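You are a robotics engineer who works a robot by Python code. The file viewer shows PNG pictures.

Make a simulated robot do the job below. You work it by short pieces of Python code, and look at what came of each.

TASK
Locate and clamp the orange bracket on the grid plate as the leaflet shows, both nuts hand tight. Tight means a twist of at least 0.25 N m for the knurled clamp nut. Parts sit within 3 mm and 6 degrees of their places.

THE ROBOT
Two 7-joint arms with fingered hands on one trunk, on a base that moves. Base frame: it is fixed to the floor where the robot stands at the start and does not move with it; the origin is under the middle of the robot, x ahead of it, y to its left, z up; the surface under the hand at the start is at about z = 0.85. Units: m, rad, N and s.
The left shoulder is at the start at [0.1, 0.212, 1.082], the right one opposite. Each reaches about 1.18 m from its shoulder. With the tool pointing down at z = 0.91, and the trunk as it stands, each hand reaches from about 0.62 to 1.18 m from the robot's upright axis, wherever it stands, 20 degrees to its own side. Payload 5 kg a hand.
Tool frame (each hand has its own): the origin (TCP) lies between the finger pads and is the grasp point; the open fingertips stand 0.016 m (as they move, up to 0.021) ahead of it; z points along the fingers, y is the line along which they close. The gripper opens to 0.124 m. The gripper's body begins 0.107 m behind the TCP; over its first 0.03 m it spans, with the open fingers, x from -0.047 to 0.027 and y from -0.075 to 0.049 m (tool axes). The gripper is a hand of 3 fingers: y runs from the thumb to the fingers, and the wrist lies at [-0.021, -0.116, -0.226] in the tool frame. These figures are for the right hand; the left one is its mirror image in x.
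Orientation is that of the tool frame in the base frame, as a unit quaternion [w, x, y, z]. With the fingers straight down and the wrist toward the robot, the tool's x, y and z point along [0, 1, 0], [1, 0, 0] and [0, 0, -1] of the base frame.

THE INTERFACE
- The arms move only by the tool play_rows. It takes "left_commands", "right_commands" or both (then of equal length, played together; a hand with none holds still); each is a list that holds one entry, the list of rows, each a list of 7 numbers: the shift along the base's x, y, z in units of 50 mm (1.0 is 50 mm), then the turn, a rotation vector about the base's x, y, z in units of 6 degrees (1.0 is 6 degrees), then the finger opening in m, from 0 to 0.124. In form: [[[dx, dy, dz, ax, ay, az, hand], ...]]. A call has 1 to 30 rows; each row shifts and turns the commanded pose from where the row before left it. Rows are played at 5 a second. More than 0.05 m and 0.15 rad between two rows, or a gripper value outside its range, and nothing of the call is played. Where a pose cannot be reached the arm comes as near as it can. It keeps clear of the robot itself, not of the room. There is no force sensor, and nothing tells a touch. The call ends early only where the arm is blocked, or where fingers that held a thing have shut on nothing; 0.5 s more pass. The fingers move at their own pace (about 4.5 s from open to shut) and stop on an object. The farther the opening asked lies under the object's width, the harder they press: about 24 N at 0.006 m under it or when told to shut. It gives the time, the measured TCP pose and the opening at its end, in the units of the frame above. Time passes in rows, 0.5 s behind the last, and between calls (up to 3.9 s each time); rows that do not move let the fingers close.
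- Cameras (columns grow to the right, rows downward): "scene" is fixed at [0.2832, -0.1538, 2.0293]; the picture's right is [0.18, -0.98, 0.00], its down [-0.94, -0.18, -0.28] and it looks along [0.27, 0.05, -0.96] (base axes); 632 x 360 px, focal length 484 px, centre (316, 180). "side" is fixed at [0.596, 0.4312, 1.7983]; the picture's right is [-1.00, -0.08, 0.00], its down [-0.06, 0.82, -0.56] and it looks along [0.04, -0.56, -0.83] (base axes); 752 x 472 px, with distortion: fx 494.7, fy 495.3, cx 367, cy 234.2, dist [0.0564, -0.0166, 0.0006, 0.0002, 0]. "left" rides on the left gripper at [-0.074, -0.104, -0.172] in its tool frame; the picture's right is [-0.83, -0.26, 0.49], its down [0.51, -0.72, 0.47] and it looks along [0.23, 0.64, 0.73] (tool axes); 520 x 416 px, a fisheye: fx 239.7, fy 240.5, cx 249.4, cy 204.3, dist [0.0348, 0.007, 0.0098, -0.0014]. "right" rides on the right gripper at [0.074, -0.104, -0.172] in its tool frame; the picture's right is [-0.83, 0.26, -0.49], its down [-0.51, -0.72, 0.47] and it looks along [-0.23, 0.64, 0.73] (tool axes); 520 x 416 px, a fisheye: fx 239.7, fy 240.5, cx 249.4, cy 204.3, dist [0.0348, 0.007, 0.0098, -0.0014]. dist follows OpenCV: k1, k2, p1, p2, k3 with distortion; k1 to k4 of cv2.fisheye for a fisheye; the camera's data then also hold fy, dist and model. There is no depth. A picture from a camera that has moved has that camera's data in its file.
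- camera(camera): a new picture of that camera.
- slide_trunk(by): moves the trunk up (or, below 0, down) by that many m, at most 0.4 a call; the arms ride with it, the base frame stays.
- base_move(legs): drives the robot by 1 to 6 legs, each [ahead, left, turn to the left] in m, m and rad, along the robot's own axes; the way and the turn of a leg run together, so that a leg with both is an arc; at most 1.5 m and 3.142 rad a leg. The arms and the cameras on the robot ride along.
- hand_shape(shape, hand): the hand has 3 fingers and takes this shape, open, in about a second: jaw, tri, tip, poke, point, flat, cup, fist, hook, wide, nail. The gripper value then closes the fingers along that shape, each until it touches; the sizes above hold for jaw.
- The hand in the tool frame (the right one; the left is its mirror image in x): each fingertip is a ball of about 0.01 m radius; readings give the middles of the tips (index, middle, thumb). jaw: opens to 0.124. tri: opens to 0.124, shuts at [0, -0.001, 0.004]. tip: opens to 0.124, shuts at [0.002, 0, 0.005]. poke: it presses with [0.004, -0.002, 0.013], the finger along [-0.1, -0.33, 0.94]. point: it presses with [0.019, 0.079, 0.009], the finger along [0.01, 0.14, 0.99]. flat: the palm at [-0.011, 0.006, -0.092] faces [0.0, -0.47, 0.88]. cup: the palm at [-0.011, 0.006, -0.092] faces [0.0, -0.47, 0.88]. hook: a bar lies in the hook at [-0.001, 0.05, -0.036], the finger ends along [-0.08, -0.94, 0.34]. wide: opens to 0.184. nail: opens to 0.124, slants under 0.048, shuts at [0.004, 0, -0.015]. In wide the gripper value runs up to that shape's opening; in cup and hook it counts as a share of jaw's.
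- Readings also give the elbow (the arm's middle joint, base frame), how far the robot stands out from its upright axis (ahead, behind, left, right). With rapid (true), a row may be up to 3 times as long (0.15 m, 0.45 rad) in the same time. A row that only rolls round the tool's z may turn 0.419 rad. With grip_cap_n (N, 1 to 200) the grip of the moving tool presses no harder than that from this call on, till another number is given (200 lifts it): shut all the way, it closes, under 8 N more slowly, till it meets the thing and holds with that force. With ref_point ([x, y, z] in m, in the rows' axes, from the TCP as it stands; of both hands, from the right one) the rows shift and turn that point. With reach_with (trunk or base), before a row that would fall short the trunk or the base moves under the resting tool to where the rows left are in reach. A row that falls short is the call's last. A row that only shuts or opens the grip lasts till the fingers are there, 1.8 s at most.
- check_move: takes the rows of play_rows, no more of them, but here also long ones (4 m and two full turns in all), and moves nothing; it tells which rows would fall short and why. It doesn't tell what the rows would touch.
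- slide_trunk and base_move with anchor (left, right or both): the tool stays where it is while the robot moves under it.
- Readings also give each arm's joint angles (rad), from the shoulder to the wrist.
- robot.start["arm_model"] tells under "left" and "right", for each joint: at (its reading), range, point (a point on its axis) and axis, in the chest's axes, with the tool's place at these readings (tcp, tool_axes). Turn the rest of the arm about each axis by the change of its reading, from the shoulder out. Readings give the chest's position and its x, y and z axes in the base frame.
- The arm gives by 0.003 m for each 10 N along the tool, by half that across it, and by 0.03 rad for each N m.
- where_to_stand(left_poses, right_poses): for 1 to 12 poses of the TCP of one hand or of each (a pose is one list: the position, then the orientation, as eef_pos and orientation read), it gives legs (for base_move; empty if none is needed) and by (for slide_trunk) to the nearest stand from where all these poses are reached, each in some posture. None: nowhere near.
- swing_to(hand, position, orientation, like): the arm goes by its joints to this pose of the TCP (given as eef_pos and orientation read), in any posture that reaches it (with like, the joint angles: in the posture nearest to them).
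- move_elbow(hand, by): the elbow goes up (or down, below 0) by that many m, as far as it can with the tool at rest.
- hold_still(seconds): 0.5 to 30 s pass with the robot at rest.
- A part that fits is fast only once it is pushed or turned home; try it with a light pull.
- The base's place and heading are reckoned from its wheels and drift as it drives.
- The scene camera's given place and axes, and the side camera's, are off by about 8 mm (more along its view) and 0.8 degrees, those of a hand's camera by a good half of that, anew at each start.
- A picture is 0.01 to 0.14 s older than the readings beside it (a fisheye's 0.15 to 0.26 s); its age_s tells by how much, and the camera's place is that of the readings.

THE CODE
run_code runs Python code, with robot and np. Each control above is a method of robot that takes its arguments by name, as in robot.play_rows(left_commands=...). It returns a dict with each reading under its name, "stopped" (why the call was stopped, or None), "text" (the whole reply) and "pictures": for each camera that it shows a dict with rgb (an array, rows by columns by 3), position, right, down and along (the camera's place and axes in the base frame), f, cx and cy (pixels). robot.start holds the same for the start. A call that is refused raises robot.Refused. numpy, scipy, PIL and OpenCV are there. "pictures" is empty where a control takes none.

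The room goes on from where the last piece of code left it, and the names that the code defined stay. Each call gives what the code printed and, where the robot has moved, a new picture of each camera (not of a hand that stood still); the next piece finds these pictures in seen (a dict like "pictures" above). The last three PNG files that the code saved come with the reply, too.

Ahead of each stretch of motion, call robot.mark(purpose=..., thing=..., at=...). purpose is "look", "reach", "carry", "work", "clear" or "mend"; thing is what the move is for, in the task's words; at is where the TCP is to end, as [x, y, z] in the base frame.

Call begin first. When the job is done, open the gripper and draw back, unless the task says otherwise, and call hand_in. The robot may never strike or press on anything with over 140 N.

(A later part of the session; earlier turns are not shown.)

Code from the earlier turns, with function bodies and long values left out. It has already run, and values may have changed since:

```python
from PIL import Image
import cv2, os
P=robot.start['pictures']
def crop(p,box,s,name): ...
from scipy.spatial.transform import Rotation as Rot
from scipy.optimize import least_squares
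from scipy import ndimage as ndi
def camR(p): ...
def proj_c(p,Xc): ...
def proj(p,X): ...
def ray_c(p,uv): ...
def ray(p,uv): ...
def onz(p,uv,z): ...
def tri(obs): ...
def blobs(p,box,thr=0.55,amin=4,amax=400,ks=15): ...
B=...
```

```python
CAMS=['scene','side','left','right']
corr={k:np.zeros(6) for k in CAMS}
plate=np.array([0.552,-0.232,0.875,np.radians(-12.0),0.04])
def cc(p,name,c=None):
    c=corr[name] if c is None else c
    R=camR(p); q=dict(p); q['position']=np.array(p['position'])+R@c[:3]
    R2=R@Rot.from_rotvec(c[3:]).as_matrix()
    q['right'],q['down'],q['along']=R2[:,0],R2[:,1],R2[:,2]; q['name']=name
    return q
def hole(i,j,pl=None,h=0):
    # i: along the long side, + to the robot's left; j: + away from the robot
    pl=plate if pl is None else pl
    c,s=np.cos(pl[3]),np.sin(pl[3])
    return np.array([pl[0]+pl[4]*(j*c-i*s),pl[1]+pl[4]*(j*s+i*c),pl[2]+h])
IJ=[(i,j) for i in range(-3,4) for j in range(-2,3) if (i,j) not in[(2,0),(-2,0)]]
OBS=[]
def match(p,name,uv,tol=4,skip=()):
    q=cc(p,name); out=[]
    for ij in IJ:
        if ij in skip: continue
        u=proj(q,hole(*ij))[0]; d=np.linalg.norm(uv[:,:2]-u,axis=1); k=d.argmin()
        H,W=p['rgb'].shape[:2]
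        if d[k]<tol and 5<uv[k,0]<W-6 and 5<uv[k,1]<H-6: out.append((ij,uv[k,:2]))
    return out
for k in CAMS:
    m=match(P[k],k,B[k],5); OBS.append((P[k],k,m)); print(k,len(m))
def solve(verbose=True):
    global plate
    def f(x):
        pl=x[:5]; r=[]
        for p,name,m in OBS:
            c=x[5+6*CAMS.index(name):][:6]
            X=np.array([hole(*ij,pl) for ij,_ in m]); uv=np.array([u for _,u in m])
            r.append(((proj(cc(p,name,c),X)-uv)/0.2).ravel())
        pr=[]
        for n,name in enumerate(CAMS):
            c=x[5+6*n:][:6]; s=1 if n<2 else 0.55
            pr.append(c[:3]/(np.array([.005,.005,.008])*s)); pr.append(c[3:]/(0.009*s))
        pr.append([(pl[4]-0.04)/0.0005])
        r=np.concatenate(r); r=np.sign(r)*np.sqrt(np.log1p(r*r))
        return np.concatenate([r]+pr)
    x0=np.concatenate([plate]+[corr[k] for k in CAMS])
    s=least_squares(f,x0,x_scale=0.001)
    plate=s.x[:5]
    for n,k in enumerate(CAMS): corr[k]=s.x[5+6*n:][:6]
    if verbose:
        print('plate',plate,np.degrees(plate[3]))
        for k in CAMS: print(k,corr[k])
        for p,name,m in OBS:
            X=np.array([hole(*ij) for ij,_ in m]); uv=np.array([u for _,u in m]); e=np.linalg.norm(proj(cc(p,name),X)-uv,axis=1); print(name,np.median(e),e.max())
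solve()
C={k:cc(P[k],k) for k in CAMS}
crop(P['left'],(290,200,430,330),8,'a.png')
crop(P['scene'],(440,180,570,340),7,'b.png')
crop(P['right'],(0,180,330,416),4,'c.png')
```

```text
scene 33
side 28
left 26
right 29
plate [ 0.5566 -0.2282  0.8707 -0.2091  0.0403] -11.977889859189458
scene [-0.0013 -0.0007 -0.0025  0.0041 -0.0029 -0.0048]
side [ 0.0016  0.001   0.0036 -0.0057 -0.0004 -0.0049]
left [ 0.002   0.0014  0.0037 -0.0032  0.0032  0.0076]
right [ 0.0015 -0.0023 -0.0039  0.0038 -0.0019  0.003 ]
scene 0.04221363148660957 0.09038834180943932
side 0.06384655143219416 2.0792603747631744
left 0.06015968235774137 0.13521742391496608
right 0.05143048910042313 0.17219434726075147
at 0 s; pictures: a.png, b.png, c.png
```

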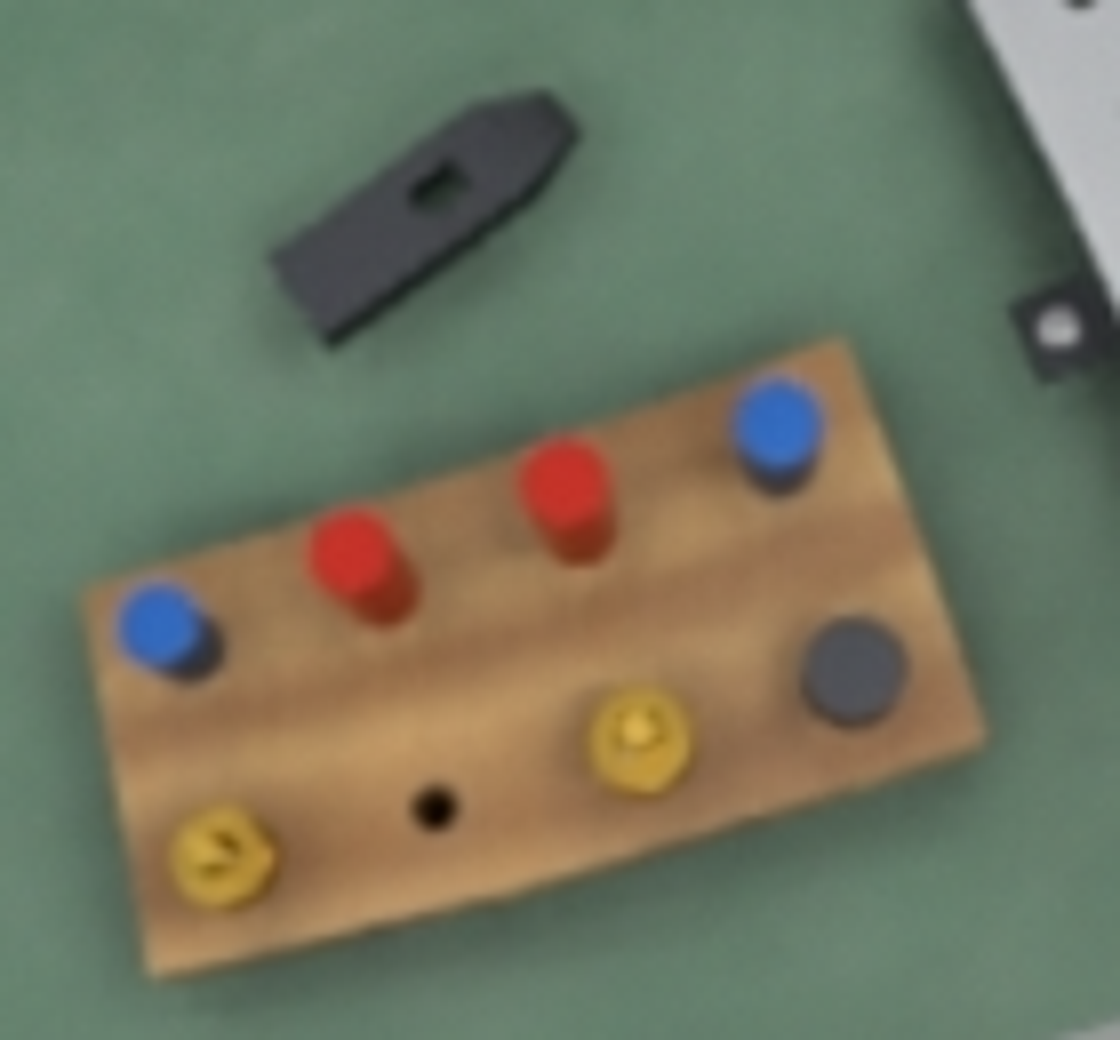

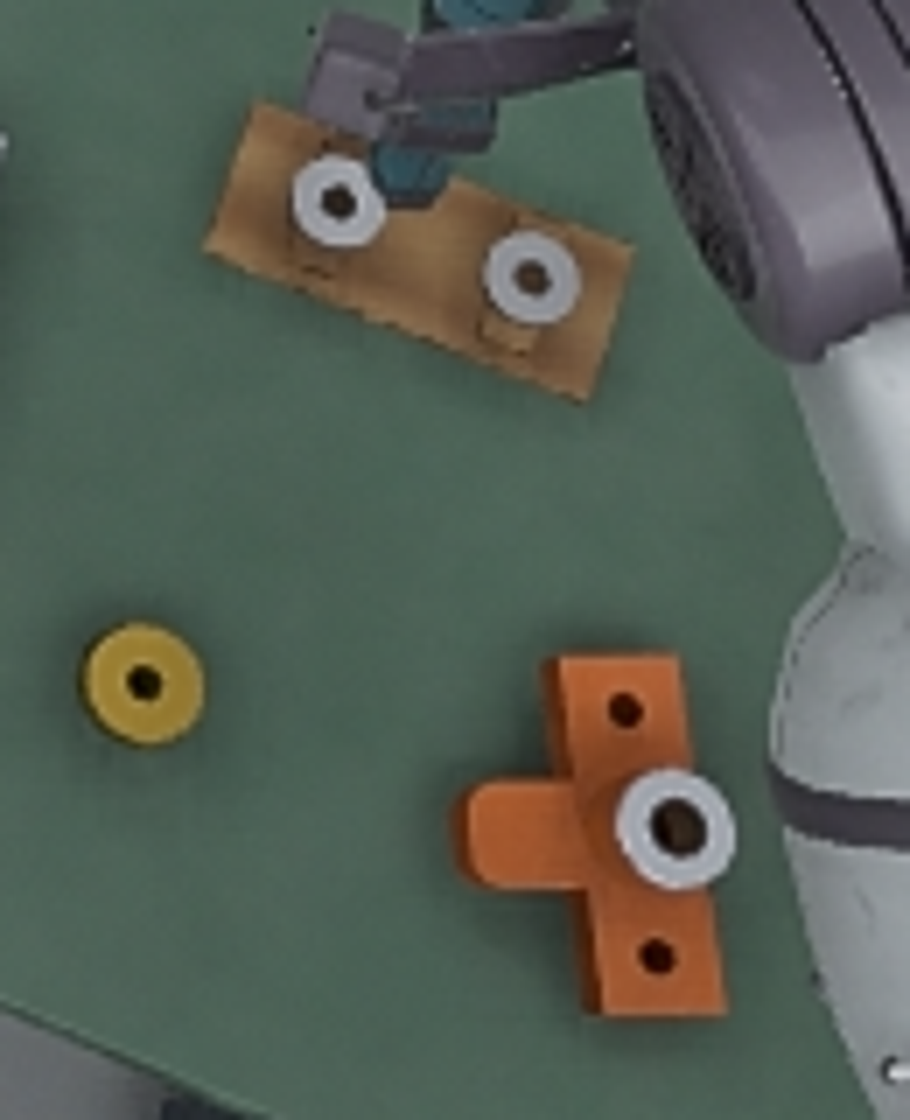

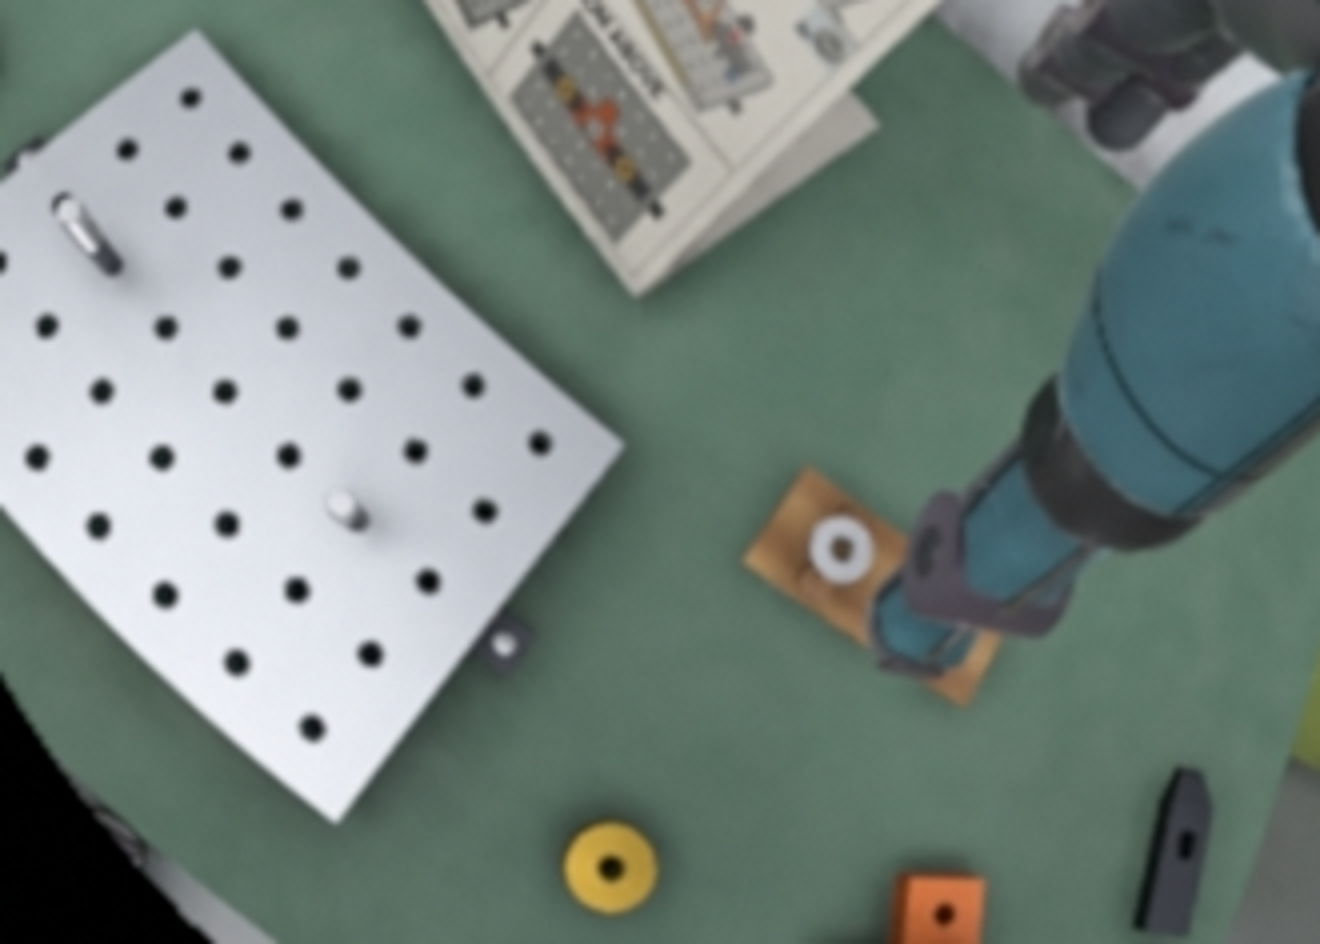

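```python
def U(box,s): return lambda x,y: np.array([box[0]+x/s-0.5,box[1]+y/s-0.5])
sa=U((180,110),5); sb=U((290,150),4); la=U((290,200),8); sc=U((350,55),8); s2=U((440,180),7); rc=U((0,180),4)
S,D,L,Rr=C['scene'],C['side'],C['left'],C['right']
pts={
'blue1':[(S,sa(163,215)),(D,sb(264,992)),(L,la(159,627))],
'red1':[(S,sa(259,246)),(D,sb(301,866)),(L,la(351,551))],
'red2':[(S,sa(361,287)),(D,sb(335,755)),(L,la(563,482))],
'blue2':[(S,sa(466,338)),(L,la(777,423))],
'pin1':[(S,sa(116,333)),(D,sb(394,1046)),(L,la(222,858))],
'pin1tip':[(S,sa(113,323)),(D,sb(396,1034))],
'pin2':[(S,sa(317,415)),(D,sb(455,814)),(L,la(640,740))],
'pin2tip':[(S,sa(316,405)),(D,sb(457,801)),(L,la(638,728))],
'pad':[(S,sa(419,458)),(D,sb(483,711)),(L,la(853,668))],
'empty':[(S,sa(220,380)),(D,sb(424,936)),(L,la(435,808))],
'studL':[(S,sa(797,435)),(D,sb(436,345)),(Rr,rc(66,207))],
'studR':[(S,sa(1113,568)),(D,sb(508,120)),(Rr,rc(341,505))],
'strap1hole':[(S,sa(447,125)),(D,sb(117,750)),(L,la(438,185))],
'strap1c1':[(S,sa(349,90)),(D,sb(81,857)),(L,la(268,258))],
'strap1c2':[(S,sa(344,149)),(D,sb(146,856)),(L,la(324,342))],
'strap2hole':[(D,sc(573,144)),(Rr,rc(1186,845))],
'washer1':[(S,s2(339,201)),(D,sc(266,620)),(Rr,rc(841,549))],
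'washer2':[(S,s2(532,277)),(D,sc(323,475))],
'nutR':[(S,s2(145,683)),(D,sc(820,762)),(Rr,rc(611,868))],
'nutL':[(S,np.array([282,42.3])),(D,np.array([180,337])),(L,np.array([291,156.5]))],
'brH1':[(S,s2(625,709)),(D,sc(750,416)),(Rr,rc(944,914))],
'brH2':[(S,s2(657,957)),(D,sc(982,397))],
'boss':[(S,s2(677,828)),(D,sc(878,341))],
}
X0={}
for k,o in pts.items():
    X,r=tri(o); X0[k]=X; print(k,X,np.abs(r).max().round(2))
print(hole(2,0),hole(-2,0))
def topview(p,c,half,z,res=0.0004,yaw=0):
    n=int(2*half/res); a=(np.arange(n)-n/2+0.5)*res
    uu,vv=np.meshgrid(a,a); ex=np.array([np.cos(yaw),np.sin(yaw)]); ey=np.array([-np.sin(yaw),np.cos(yaw)])
    XY=np.array(c[:2])-vv[...,None]*ex-uu[...,None]*ey
    uv=proj(p,np.c_[XY.reshape(-1,2),np.full(n*n,z)]).reshape(n,n,2).astype(np.float32)
    return cv2.remap(p['rgb'],uv[...,0],uv[...,1],cv2.INTER_CUBIC)
def view(p,X,half=0.04,n=500,up=(0,0,1)):
    # virtual pinhole camera looking at X
    d=np.array(X)-p['position']; dist=np.linalg.norm(d); a=d/dist
    r=np.cross(a,up); r/=np.linalg.norm(r); dn=np.cross(a,r)
    f=n/2/half*dist
    q={'position':p['position'],'right':r,'down':dn,'along':a,'f':f,'cx':n/2,'cy':n/2}
    uu,vv=np.meshgrid(np.arange(n),np.arange(n))
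    Dr=ray(q,np.c_[uu.ravel(),vv.ravel()])
    uv=proj(p,p['position']+Dr).reshape(n,n,2).astype(np.float32)
    q['rgb']=cv2.remap(p['rgb'],uv[...,0],uv[...,1],cv2.INTER_CUBIC)
    return q
def sheet(ims,name,cols=3):
    ims=[i['rgb'] if isinstance(i,dict) else i for i in ims]
    while len(ims)%cols: ims.append(np.zeros_like(ims[0]))
    Image.fromarray(np.vstack([np.hstack(ims[i:i+cols]) for i in range(0,len(ims),cols)])).save(name)
sheet([view(D,X0[k],0.04,400) for k in ['pin1','pin2','pad','blue1','studL','studR','nutL','nutR','washer1']],'a.png')
```

```text
blue1 [0.633  0.1797 0.8971] 0.41
red1 [0.6218 0.1259 0.9102] 0.11
red2 [0.6103 0.072  0.9107] 0.16
blue2 [0.5988 0.0181 0.8972] 0.01
pin1 [0.5739 0.1926 0.8779] 0.19
pin1tip [0.5742 0.1913 0.8934] 0.11
pin2 [0.5511 0.0844 0.8799] 0.22
pin2tip [0.5515 0.0835 0.8949] 0.32
pad [0.5397 0.0304 0.8791] 0.12
empty [0.5627 0.1388 0.8658] 0.15
studL [ 0.5737 -0.1483  0.9341] 1.05
studR [ 0.5397 -0.3066  0.9292] 0.84
strap1hole [0.7198 0.0579 0.8615] 0.35
strap1c1 [0.7297 0.1123 0.8589] 0.36
strap1c2 [0.6985 0.1087 0.8559] 0.12
strap2hole [ 0.5345 -0.7699  0.86  ] 0.06
washer1 [ 0.6294 -0.5159  0.8662] 0.23
washer2 [ 0.6149 -0.5852  0.8662] 0.05
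nutR [ 0.4495 -0.4668  0.8669] 0.11
nutL [0.9903 0.0813 0.866 ] 0.27
brH1 [ 0.4718 -0.6279  0.8642] 0.11
brH2 [ 0.3927 -0.6441  0.8637] 0.03
boss [ 0.4323 -0.6362  0.8918] 0.05
[ 0.5734 -0.1493  0.8707] [ 0.5399 -0.307   0.8707]
at 0 s; pictures: a.png
```

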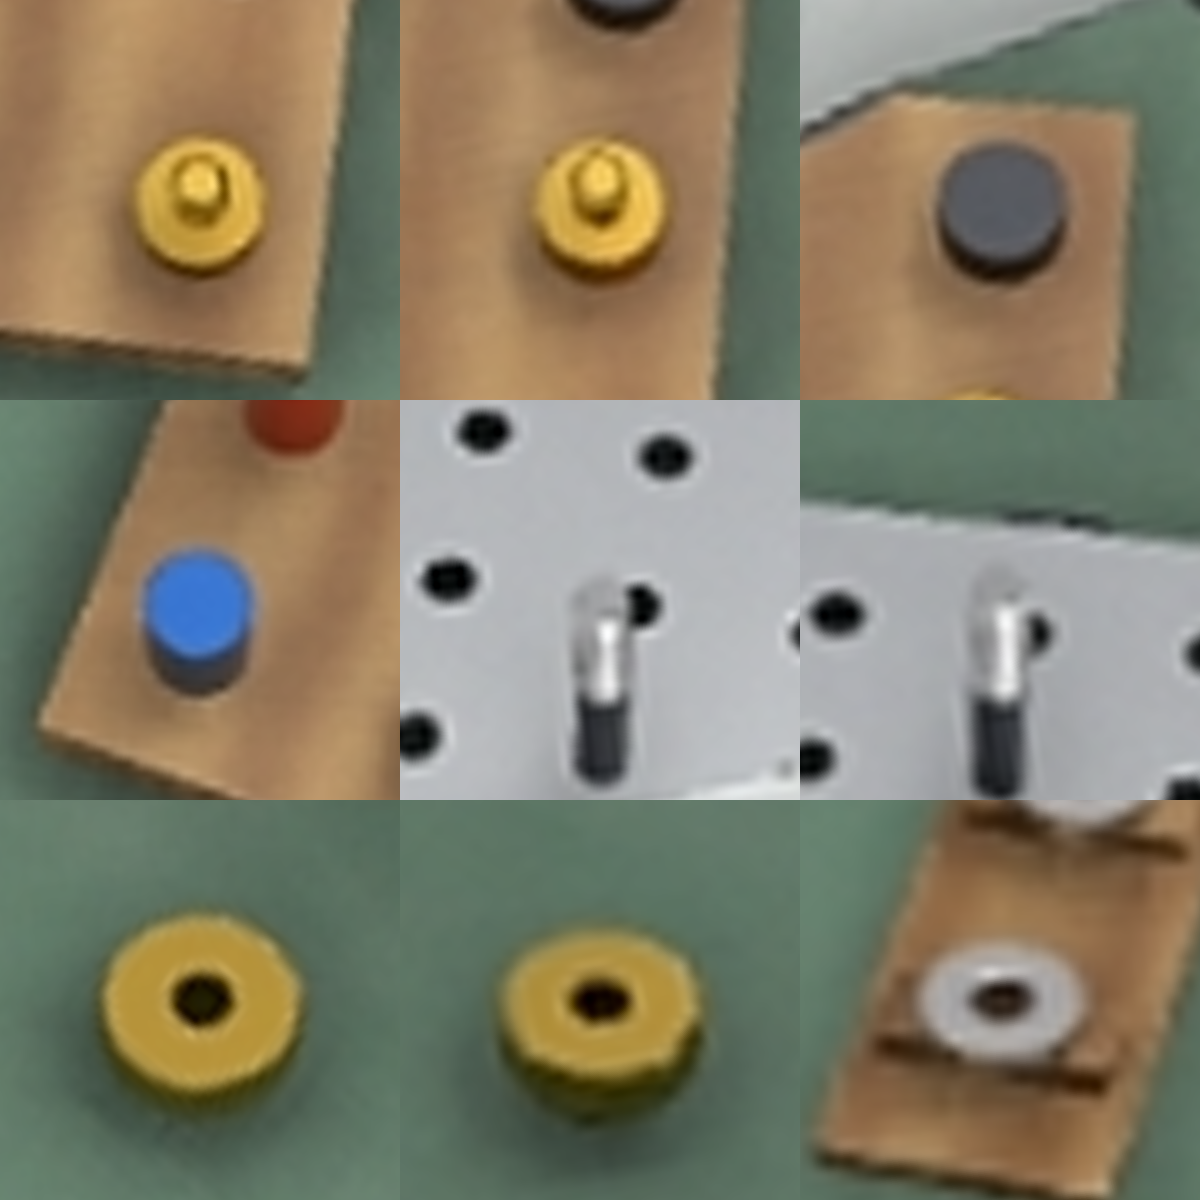

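```python
crop(P['side'],(325,0,445,75),10,'a.png')
crop(P['scene'],(100,55,210,185),8,'b.png')
def Ryaw(psi_deg):
    R0=np.array([[0,1,0],[1,0,0],[0,0,-1.]])
    return Rot.from_euler('z',psi_deg,degrees=True).as_matrix()@R0
def quat(R):
    q=Rot.from_matrix(R).as_quat(); return [q[3],q[0],q[1],q[2]]
def Rq(q): return Rot.from_quat([q[1],q[2],q[3],q[0]]).as_matrix()
def pose(X,psi): return [float(v) for v in list(X)+quat(Ryaw(psi))]
Lp=[pose(X0['pin1'],-12),pose(X0['pad'],-12),pose(hole(-1,0,h=.02),-12),pose(hole(-3,0,h=.03),-12),pose(hole(3,0,h=.03),-12),pose(X0['strap1hole'],6),pose(X0['nutL'],-12),pose(hole(2,0,h=.07),30),pose(hole(2,0,h=.07),-90)]
Rp=[pose(X0['boss'],-12),pose(X0['boss'],45),pose(hole(0,0,h=.05),-70),pose(X0['strap2hole'],90),pose(X0['washer2'],78),pose(X0['nutR'],0),pose(hole(-2,0,h=.07),90),pose(hole(-2,0,h=.07),-40),pose(hole(2,0,h=.06),60)]
print(robot.where_to_stand(left_poses=Lp,right_poses=Rp))
print(robot.where_to_stand(left_poses=Lp))
print(robot.where_to_stand(right_poses=Rp))
```

```text
{'stopped': None, 'text': 'legs: []\nby: -0.1', 'legs': [], 'by': -0.1, 'pictures': {}}
{'stopped': None, 'text': 'legs: []\nby: 0.0', 'legs': [], 'by': 0.0, 'pictures': {}}
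{'stopped': None, 'text': 'legs: []\nby: -0.1', 'legs': [], 'by': -0.1, 'pictures': {}}
at 0 s; pictures: scene, side, a.png, b.png
```

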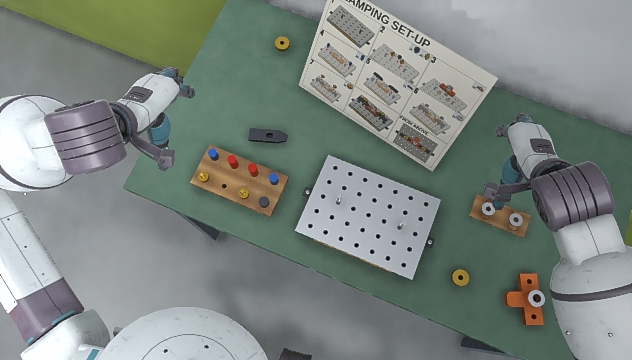

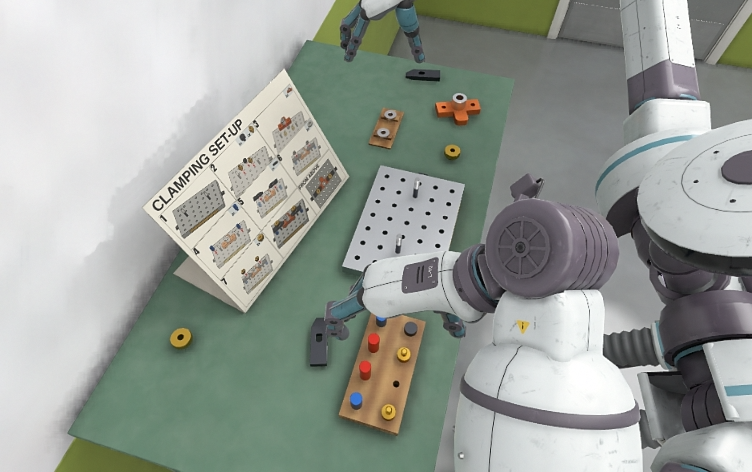

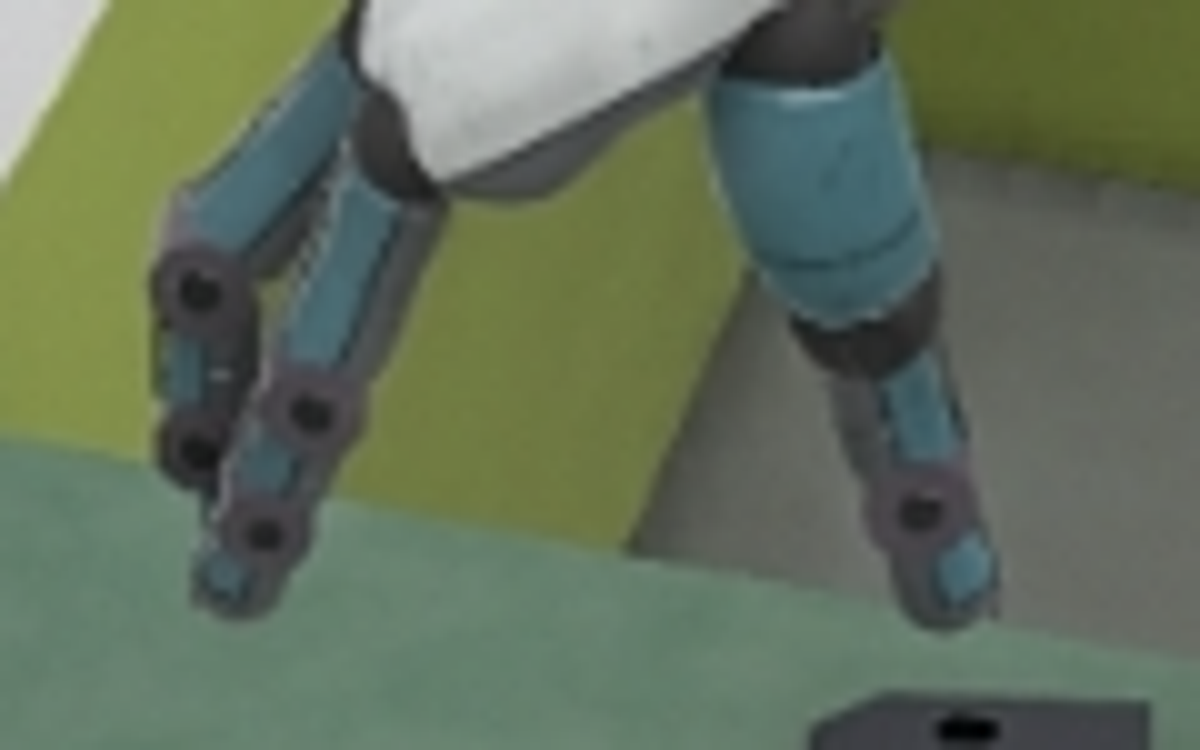

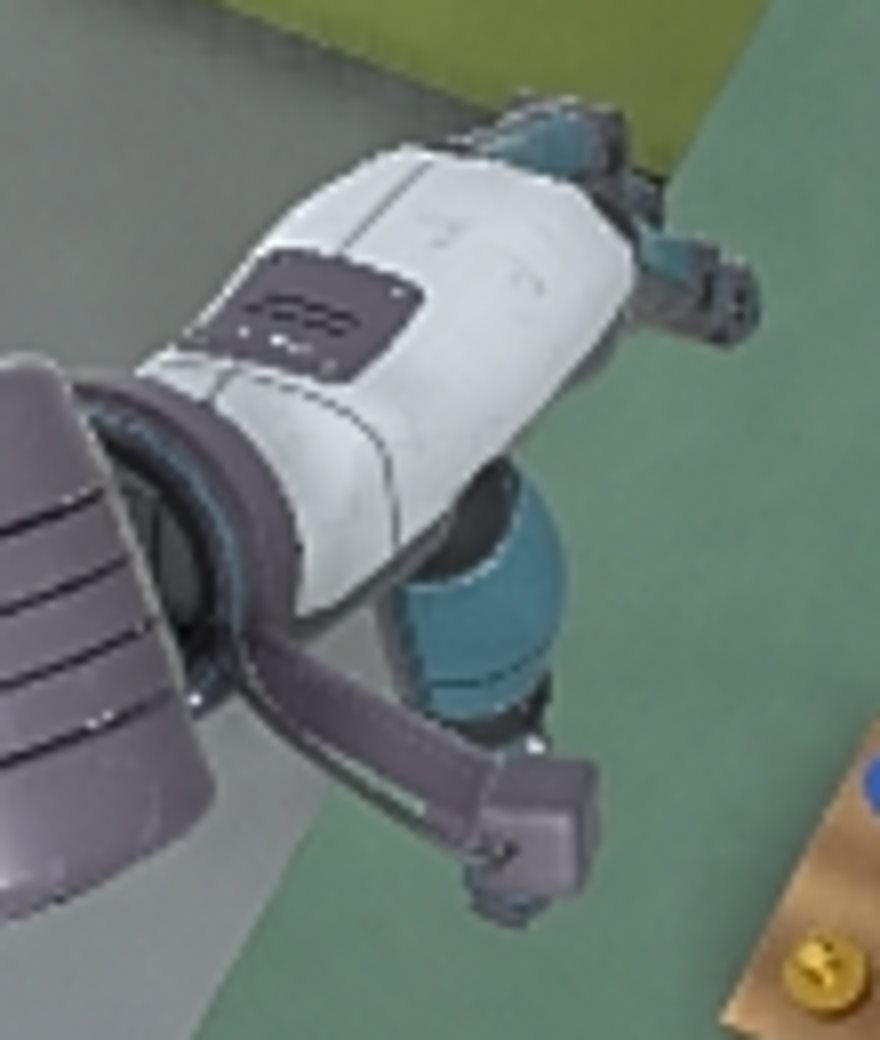

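```python
ST=dict(robot.start)
CMD={h:[np.array(ST[h+'_eef_pos']),Rq(ST[h+'_orientation']),0.124] for h in ['left','right']}
def longrows(h,wps,g=0.04):
    p,R,_=CMD[h]; rows=[]
    for X,R2 in wps:
        if np.isscalar(R2): R2=Ryaw(R2)
        X=np.array(X,float)
        rows.append(list((X-p)/0.05)+list(Rot.from_matrix(R2@R.T).as_rotvec()/np.radians(6))+[g]); p,R=X,R2
    return [[float(v) for v in r] for r in rows]
def chk(h,wps):
    try:
        r=robot.check_move(**{h+'_commands':[longrows(h,wps)]}); print(h,r['text'])
    except Exception as e: print('ERR',e)
up=lambda X,d: np.array(X,float)+[0,0,d]
for psi in [-12,-40,-57,-102]:
    print(psi)
    chk('left',[(up(X0['pin1'],.08),psi),(X0['pin1'],psi),(up(X0['pin1'],.1),psi),(hole(-1,0,h=.1),psi),(hole(-1,0,h=.02),psi),(hole(-3,0,h=.02),psi)])
```

```text
-12
left every row is in reach
left fingertips at the last pose, as now bent (base frame): [[0.598, -0.369, 0.887], [0.604, -0.345, 0.886], [0.46, -0.331, 0.889]]
-40
left every row is in reach
left fingertips at the last pose, as now bent (base frame): [[0.579, -0.398, 0.887], [0.595, -0.379, 0.886], [0.476, -0.299, 0.889]]
-57
left every row is in reach
left fingertips at the last pose, as now bent (base frame): [[0.562, -0.41, 0.887], [0.583, -0.396, 0.886], [0.492, -0.285, 0.889]]
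-102
left every row is in reach
left fingertips at the last pose, as now bent (base frame): [[0.507, -0.413, 0.887], [0.532, -0.418, 0.886], [0.546, -0.275, 0.889]]
at 0 s; pictures: scene, side
```

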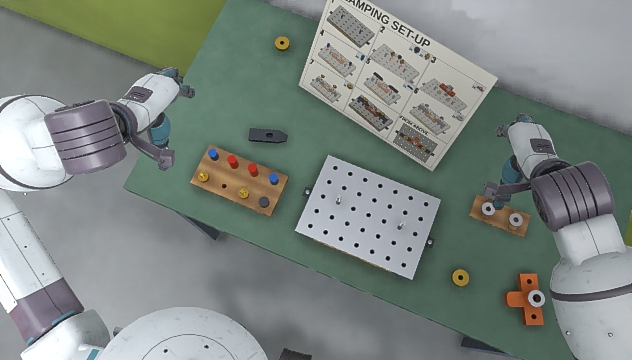

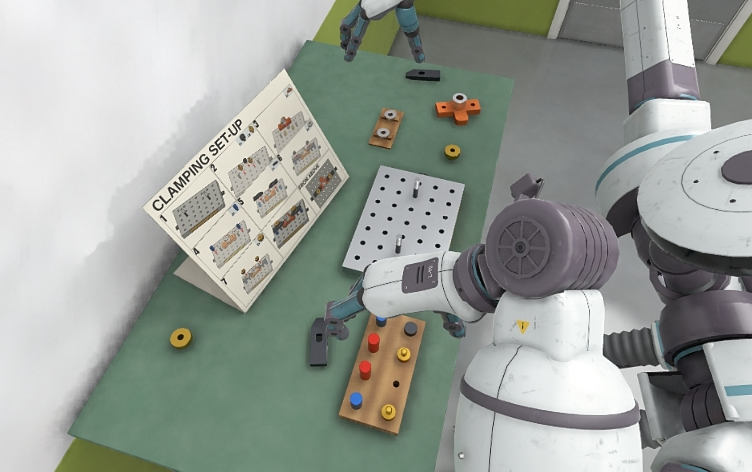

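```python
chk('right',[(up(X0['boss'],.1),101),(X0['boss'],101),(up(X0['boss'],.1),101),(hole(0,0,h=.13),-12),(hole(0,0,h=.05),-12)])
chk('right',[(up(X0['strap2hole'],.1),-87),(X0['strap2hole'],-87),(up(X0['strap2hole'],.1),-87),(hole(-2,0,h=.1),-12),(hole(-2,0,h=.04),-12)])
chk('right',[(up(X0['washer2'],.1),78),(X0['washer2'],78),(up(X0['washer2'],.1),78),(hole(2,0,h=.1),78),(hole(2,0,h=.05),78),(hole(2,0,h=.05),-12)])
chk('right',[(hole(-2,0,h=.07),a) for a in range(0,200,10)])
chk('right',[(hole(-2,0,h=.07),a) for a in range(0,-200,-10)])
chk('left',[(hole(2,0,h=.07),a) for a in range(-20,100,10)])
chk('left',[(hole(2,0,h=.07),a) for a in range(-20,-220,-10)])
chk('left',[(up(X0['nutL'],.1),-12),(X0['nutL'],-12)])
# leaflet corners
a=U((290,0),6); b=U((135,60),5); c=U((285,5),6)
LF={'TR':tri([(S,a(1250,468)),(D,b(747,42)),(L,c(1075,60))]),'BR':tri([(S,a(855,1030)),(D,b(1072,582)),(L,c(1176,817))]),'BL':tri([(S,a(52,512)),(D,b(552,1266)),(L,c(272,1000))]),'TL':tri([(D,b(36,738)),(L,c(48,333))])}
for k,v in LF.items(): print(k,v[0],np.abs(v[1]).max())
def rect(p,n=(1500,1050)):
    o=LF['TL'][0]; uu,vv=np.meshgrid(np.linspace(0,1,n[0]),np.linspace(0,1,n[1])); uu=uu[...,None]; vv=vv[...,None]
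    X=(LF['TL'][0]*(1-uu)+LF['TR'][0]*uu)*(1-vv)+(LF['BL'][0]*(1-uu)+LF['BR'][0]*uu)*vv
    uv=proj(p,X.reshape(-1,3)).reshape(n[1],n[0],2).astype(np.float32)
    return cv2.remap(p['rgb'],uv[...,0],uv[...,1],cv2.INTER_CUBIC)
Image.fromarray(rect(D)).save('a.png'); Image.fromarray(rect(S)).save('b.png')
```

```text
right right hand would fall short: row 5 (row 5: joint 4 at its end (1 is at the shoulder); short by 0.03 m and 0.0 rad; the last pose is in reach with the trunk moved by -0.1 m; with reach_with the robot looks for a place from which the rows are in reach)
right fingertips at the last pose, as now bent (base frame): [[0.629, -0.235, 0.917], [0.624, -0.259, 0.916], [0.487, -0.214, 0.919]]
right right hand would fall short: row 5 (row 5: joint 4 at its end (1 is at the shoulder); short by 0.051 m and 0.0 rad; the last pose is in reach with the trunk moved by 0.1 m; with reach_with the robot looks for a place from which the rows are in reach)
right fingertips at the last pose, as now bent (base frame): [[0.612, -0.313, 0.907], [0.608, -0.338, 0.906], [0.47, -0.292, 0.909]]
right every row is in reach
right fingertips at the last pose, as now bent (base frame): [[0.645, -0.156, 0.917], [0.641, -0.18, 0.916], [0.504, -0.135, 0.919]]
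right every row is in reach
right fingertips at the last pose, as now bent (base frame): [[0.472, -0.329, 0.937], [0.467, -0.304, 0.936], [0.612, -0.295, 0.939]]
right right hand would fall short: row 2, 3, 4, 5, 14, 15, 16, 17, 18, 19, 20 (row 2: joint 4 at its end (1 is at the shoulder); short by 0.003 m and 0.105 rad; another posture of the arm reaches the last pose; with reach_with the robot looks for a place from which the rows are in reach)
right fingertips at the last pose, as now bent (base frame): [[0.469, -0.304, 0.937], [0.473, -0.279, 0.936], [0.612, -0.32, 0.939]]
left every row is in reach
left fingertips at the last pose, as now bent (base frame): [[0.582, -0.077, 0.937], [0.557, -0.077, 0.936], [0.573, -0.22, 0.939]]
left every row is in reach
left fingertips at the last pose, as now bent (base frame): [[0.516, -0.105, 0.937], [0.503, -0.127, 0.936], [0.635, -0.184, 0.939]]
left every row is in reach
left fingertips at the last pose, as now bent (base frame): [[1.057, 0.059, 0.863], [1.062, 0.083, 0.862], [0.919, 0.097, 0.865]]
TR [ 0.8418 -0.434   1.1139] 0.4425268196032448
BR [ 0.7041 -0.372   0.8507] 0.18353983755261538
BL [0.8803 0.0132 0.8494] 0.13520617917367872
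TL [ 1.0165 -0.0487  1.1149] 0.3791689077419278
at 0 s; pictures: scene, side, a.png, b.png
```

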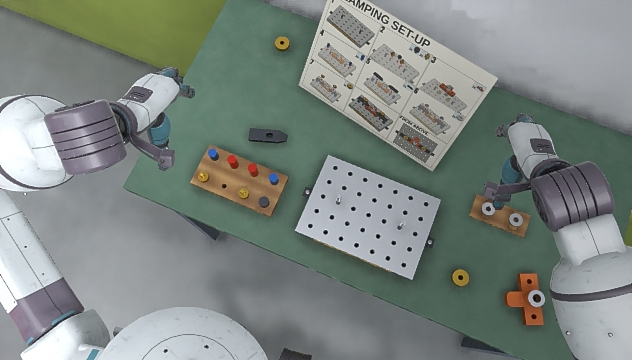

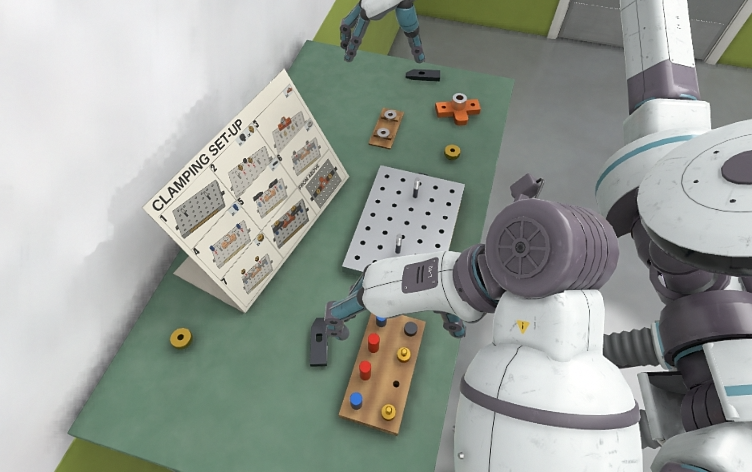

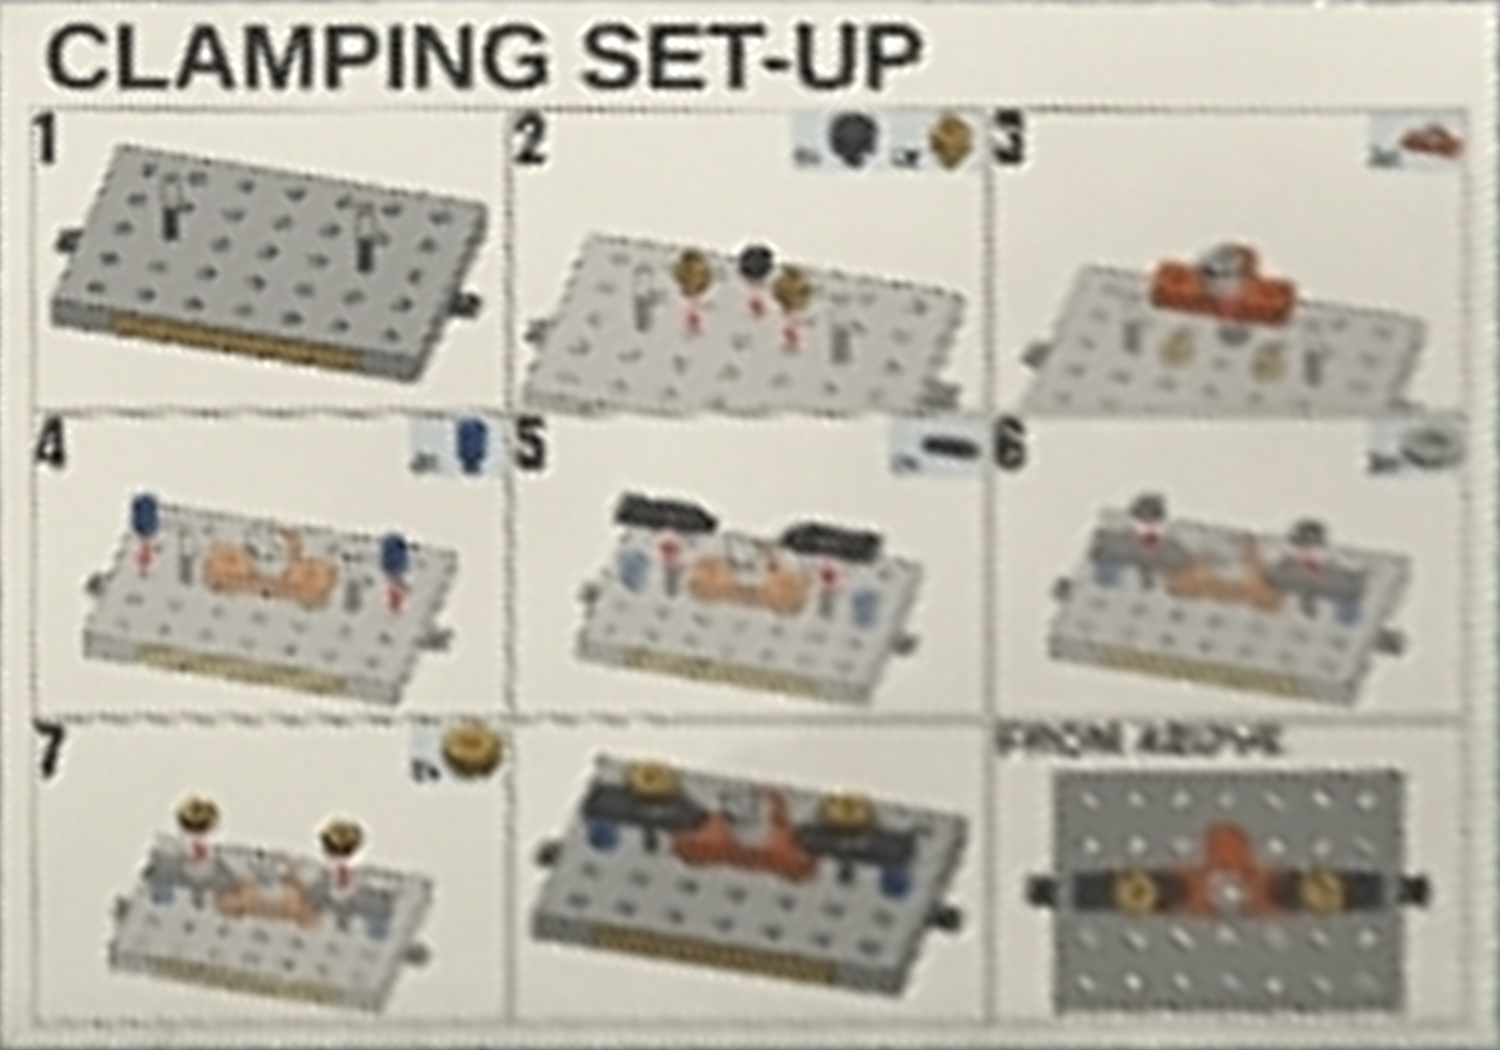

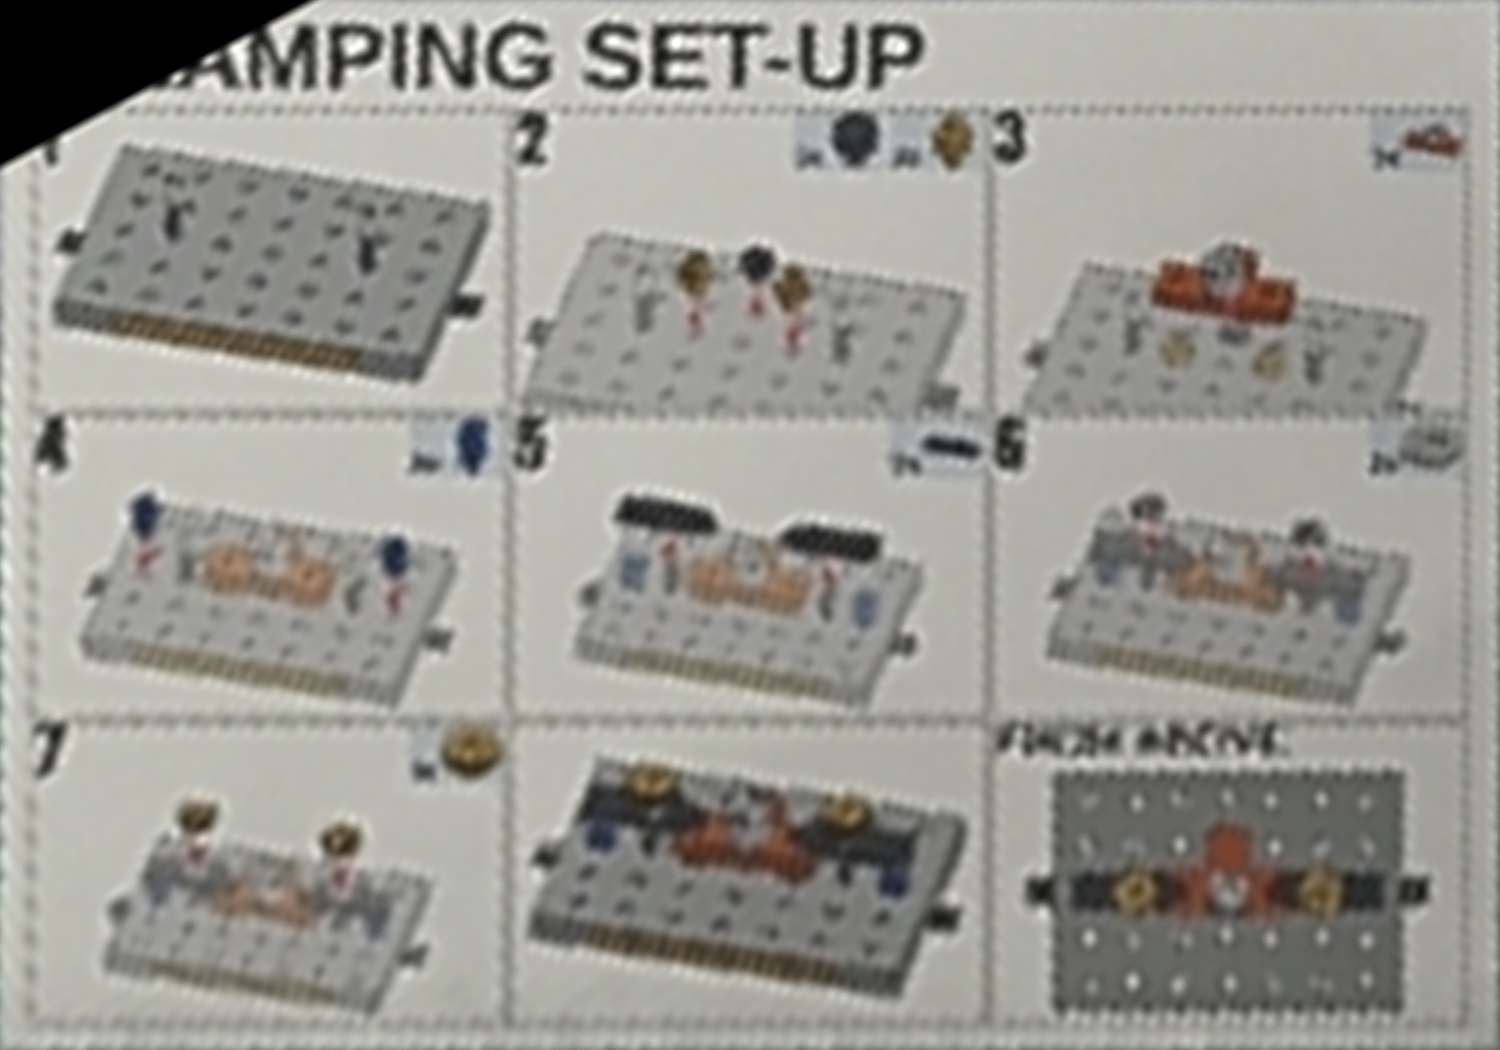

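```python
from scipy.spatial.transform import Slerp
LOG=[]; LAST={}
def show(r,h):
    R=Rq(r[h+'_orientation']); e=Rot.from_matrix(R@CMD[h][1].T).as_rotvec()
    print('t',r['t'],h,'pos',np.array(r[h+'_eef_pos']),'err mm',((np.array(r[h+'_eef_pos'])-CMD[h][0])*1e3).round(2),'rot err deg',np.degrees(e).round(2),'open',r[h+'_opening'],'stopped',r['stopped'])
    print('   tips',r[h+'_fingertips'],'q',r[h+'_joint angles'])
def play(h,Ps,Rs,gs,quiet=False,**kw):
    p,R,_=CMD[h]; rows=[]
    for X,R2,g in zip(Ps,Rs,gs):
        rows.append([float(v) for v in list((X-p)/0.05)+list(Rot.from_matrix(R2@R.T).as_rotvec()/np.radians(6))+[g]]); p,R=X,R2
    for i in range(0,len(rows),30):
        r=robot.play_rows(**{h+'_commands':[rows[i:i+30]]},**kw)
        k=min(i+30,len(rows))-1; CMD[h]=[np.array(Ps[k]),Rs[k],gs[k]]
        LOG.append((h,CMD[h],{a:b for a,b in r.items() if a!='pictures'})); LAST.update(r)
        if r['stopped']: print('STOPPED',r['text']); break
    if not quiet or r['stopped']: show(r,h)
    return r
def plan(h,wps,R2=None,g=None,v=0.2,w=0.6,n=None,blend=0.04,rwin=(0,1),gat=0.0):
    p,R,g0=CMD[h]
    if R2 is None: R2=R
    elif np.isscalar(R2): R2=Ryaw(R2)
    g=g0 if g is None else g
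    W=[p]+[np.array(x,float) for x in wps]; pts=[W[0]]
    for a,b,c in zip(W,W[1:],W[2:]):
        la_,lc=np.linalg.norm(a-b),np.linalg.norm(c-b)
        A=b+(a-b)*min(blend/max(la_,1e-9),0.5); Cc=b+(c-b)*min(blend/max(lc,1e-9),0.5)
        for t in np.linspace(0,1,12): pts.append((1-t)**2*A+2*t*(1-t)*b+t*t*Cc)
    pts.append(W[-1]); pts=np.array(pts)
    s=np.r_[0,np.cumsum(np.linalg.norm(np.diff(pts,axis=0),axis=1)+1e-12)]; Ln=s[-1]
    rv=Rot.from_matrix(R2@R.T).as_rotvec(); ang=np.linalg.norm(rv)
    if n is None: n=max(2,int(np.ceil(1.5*Ln/v*5)),int(np.ceil(1.3*ang/w*5)))
    while True:
        t=(np.arange(n)+0.5)/n; vel=np.minimum(1,np.minimum(t,1-t)/0.3); u=np.cumsum(vel)/vel.sum()
        Ps=np.stack([np.interp(u*Ln,s,pts[:,k]) for k in range(3)],1)
        ur=np.clip((u-rwin[0])/(rwin[1]-rwin[0]),0,1)
        if np.max(np.diff(np.r_[0,ur]))*ang<0.148 and np.max(np.diff(np.r_[0,u]))*Ln<0.049: break
        n+=1
    Rs=[Rot.from_rotvec(rv*x).as_matrix()@R for x in ur]
    return Ps,Rs,[g if x>=gat else g0 for x in u]
def go(h,wps,R2=None,g=None,cap=None,quiet=False,**kw):
    k={} if cap is None else {'grip_cap_n':cap}
    return play(h,*plan(h,wps,R2,g,**kw),quiet=quiet,**k)
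def grip(h,g,cap=None,n=1,quiet=False):
    k={} if cap is None else {'grip_cap_n':cap}
    return play(h,[CMD[h][0]]*n,[CMD[h][1]]*n,[g]*n,quiet=quiet,**k)
def mark(p,t,X): robot.mark(purpose=p,thing=t,at=[round(float(v),4) for v in X])
def tcp_for(X,psi,off): return np.array(X)-Ryaw(psi)@np.array(off)
T=tcp_for(up(X0['pad'],0.05),-12,[0.004,0.0015,0])
mark('reach','rest pad',up(T,-0.047))
r=go('left',[T],-12,0.040,n=16)
print(r['text']); print(r['pictures'].keys())
```

```text
t 3.6 left pos [0.5373 0.0278 0.9296] err mm [-0.06  1.04  0.55] rot err deg [-0.16  0.02  0.39] open 0.0399 stopped None
   tips [[-0.0082, 0.0284, 0.0053], [0.0153, 0.0295, 0.0052], [-0.0004, -0.0308, 0.0031]] q [2.218, 0.742, -1.367, 2.492, 1.098, -1.658, 1.489]
t: 3.6
left_eef_pos: [0.5373, 0.0278, 0.9296]
left_orientation: [0.001, 0.775, 0.632, -0.001]
left_opening: 0.0399
left_shape: jaw
left_fingertips: [[-0.0082, 0.0284, 0.0053], [0.0153, 0.0295, 0.0052], [-0.0004, -0.0308, 0.0031]]
left_joint angles: [2.218, 0.742, -1.367, 2.492, 1.098, -1.658, 1.489]
left_elbow: [0.4763, 0.5091, 1.0968]
right_eef_pos: [0.6326, -0.4414, 1.1536]
right_orientation: [0.0, 0.707, 0.707, 0.0]
right_opening: 0.1239
right_shape: jaw
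right_fingertips: [[0.0087, 0.0703, 0.0039], [-0.0156, 0.0726, 0.0051], [-0.0002, -0.0721, 0.0021]]
right_joint angles: [0.651, 1.955, 0.391, 1.965, 1.765, -1.208, 0.55]
right_elbow: [0.1281, -0.6487, 1.2738]
left joints allow a turn about the tool's z of: [4.363, -1.571]
trunk travel left (down, up): [-0.271, 0.292]
robot x, y, heading: [-0.0025, 0.0015, -0.0]
stands out: [0.729, 0.298, 0.592, 0.743]
chest position: [0.0842, -0.0002, 1.0948]
chest axes: [[0.8058, 0.0, -0.5922], [0.0, 1.0, 0.0], [0.5922, 0.0, 0.8058]]
dict_keys([])
at 4 s; pictures: scene, left, side
```

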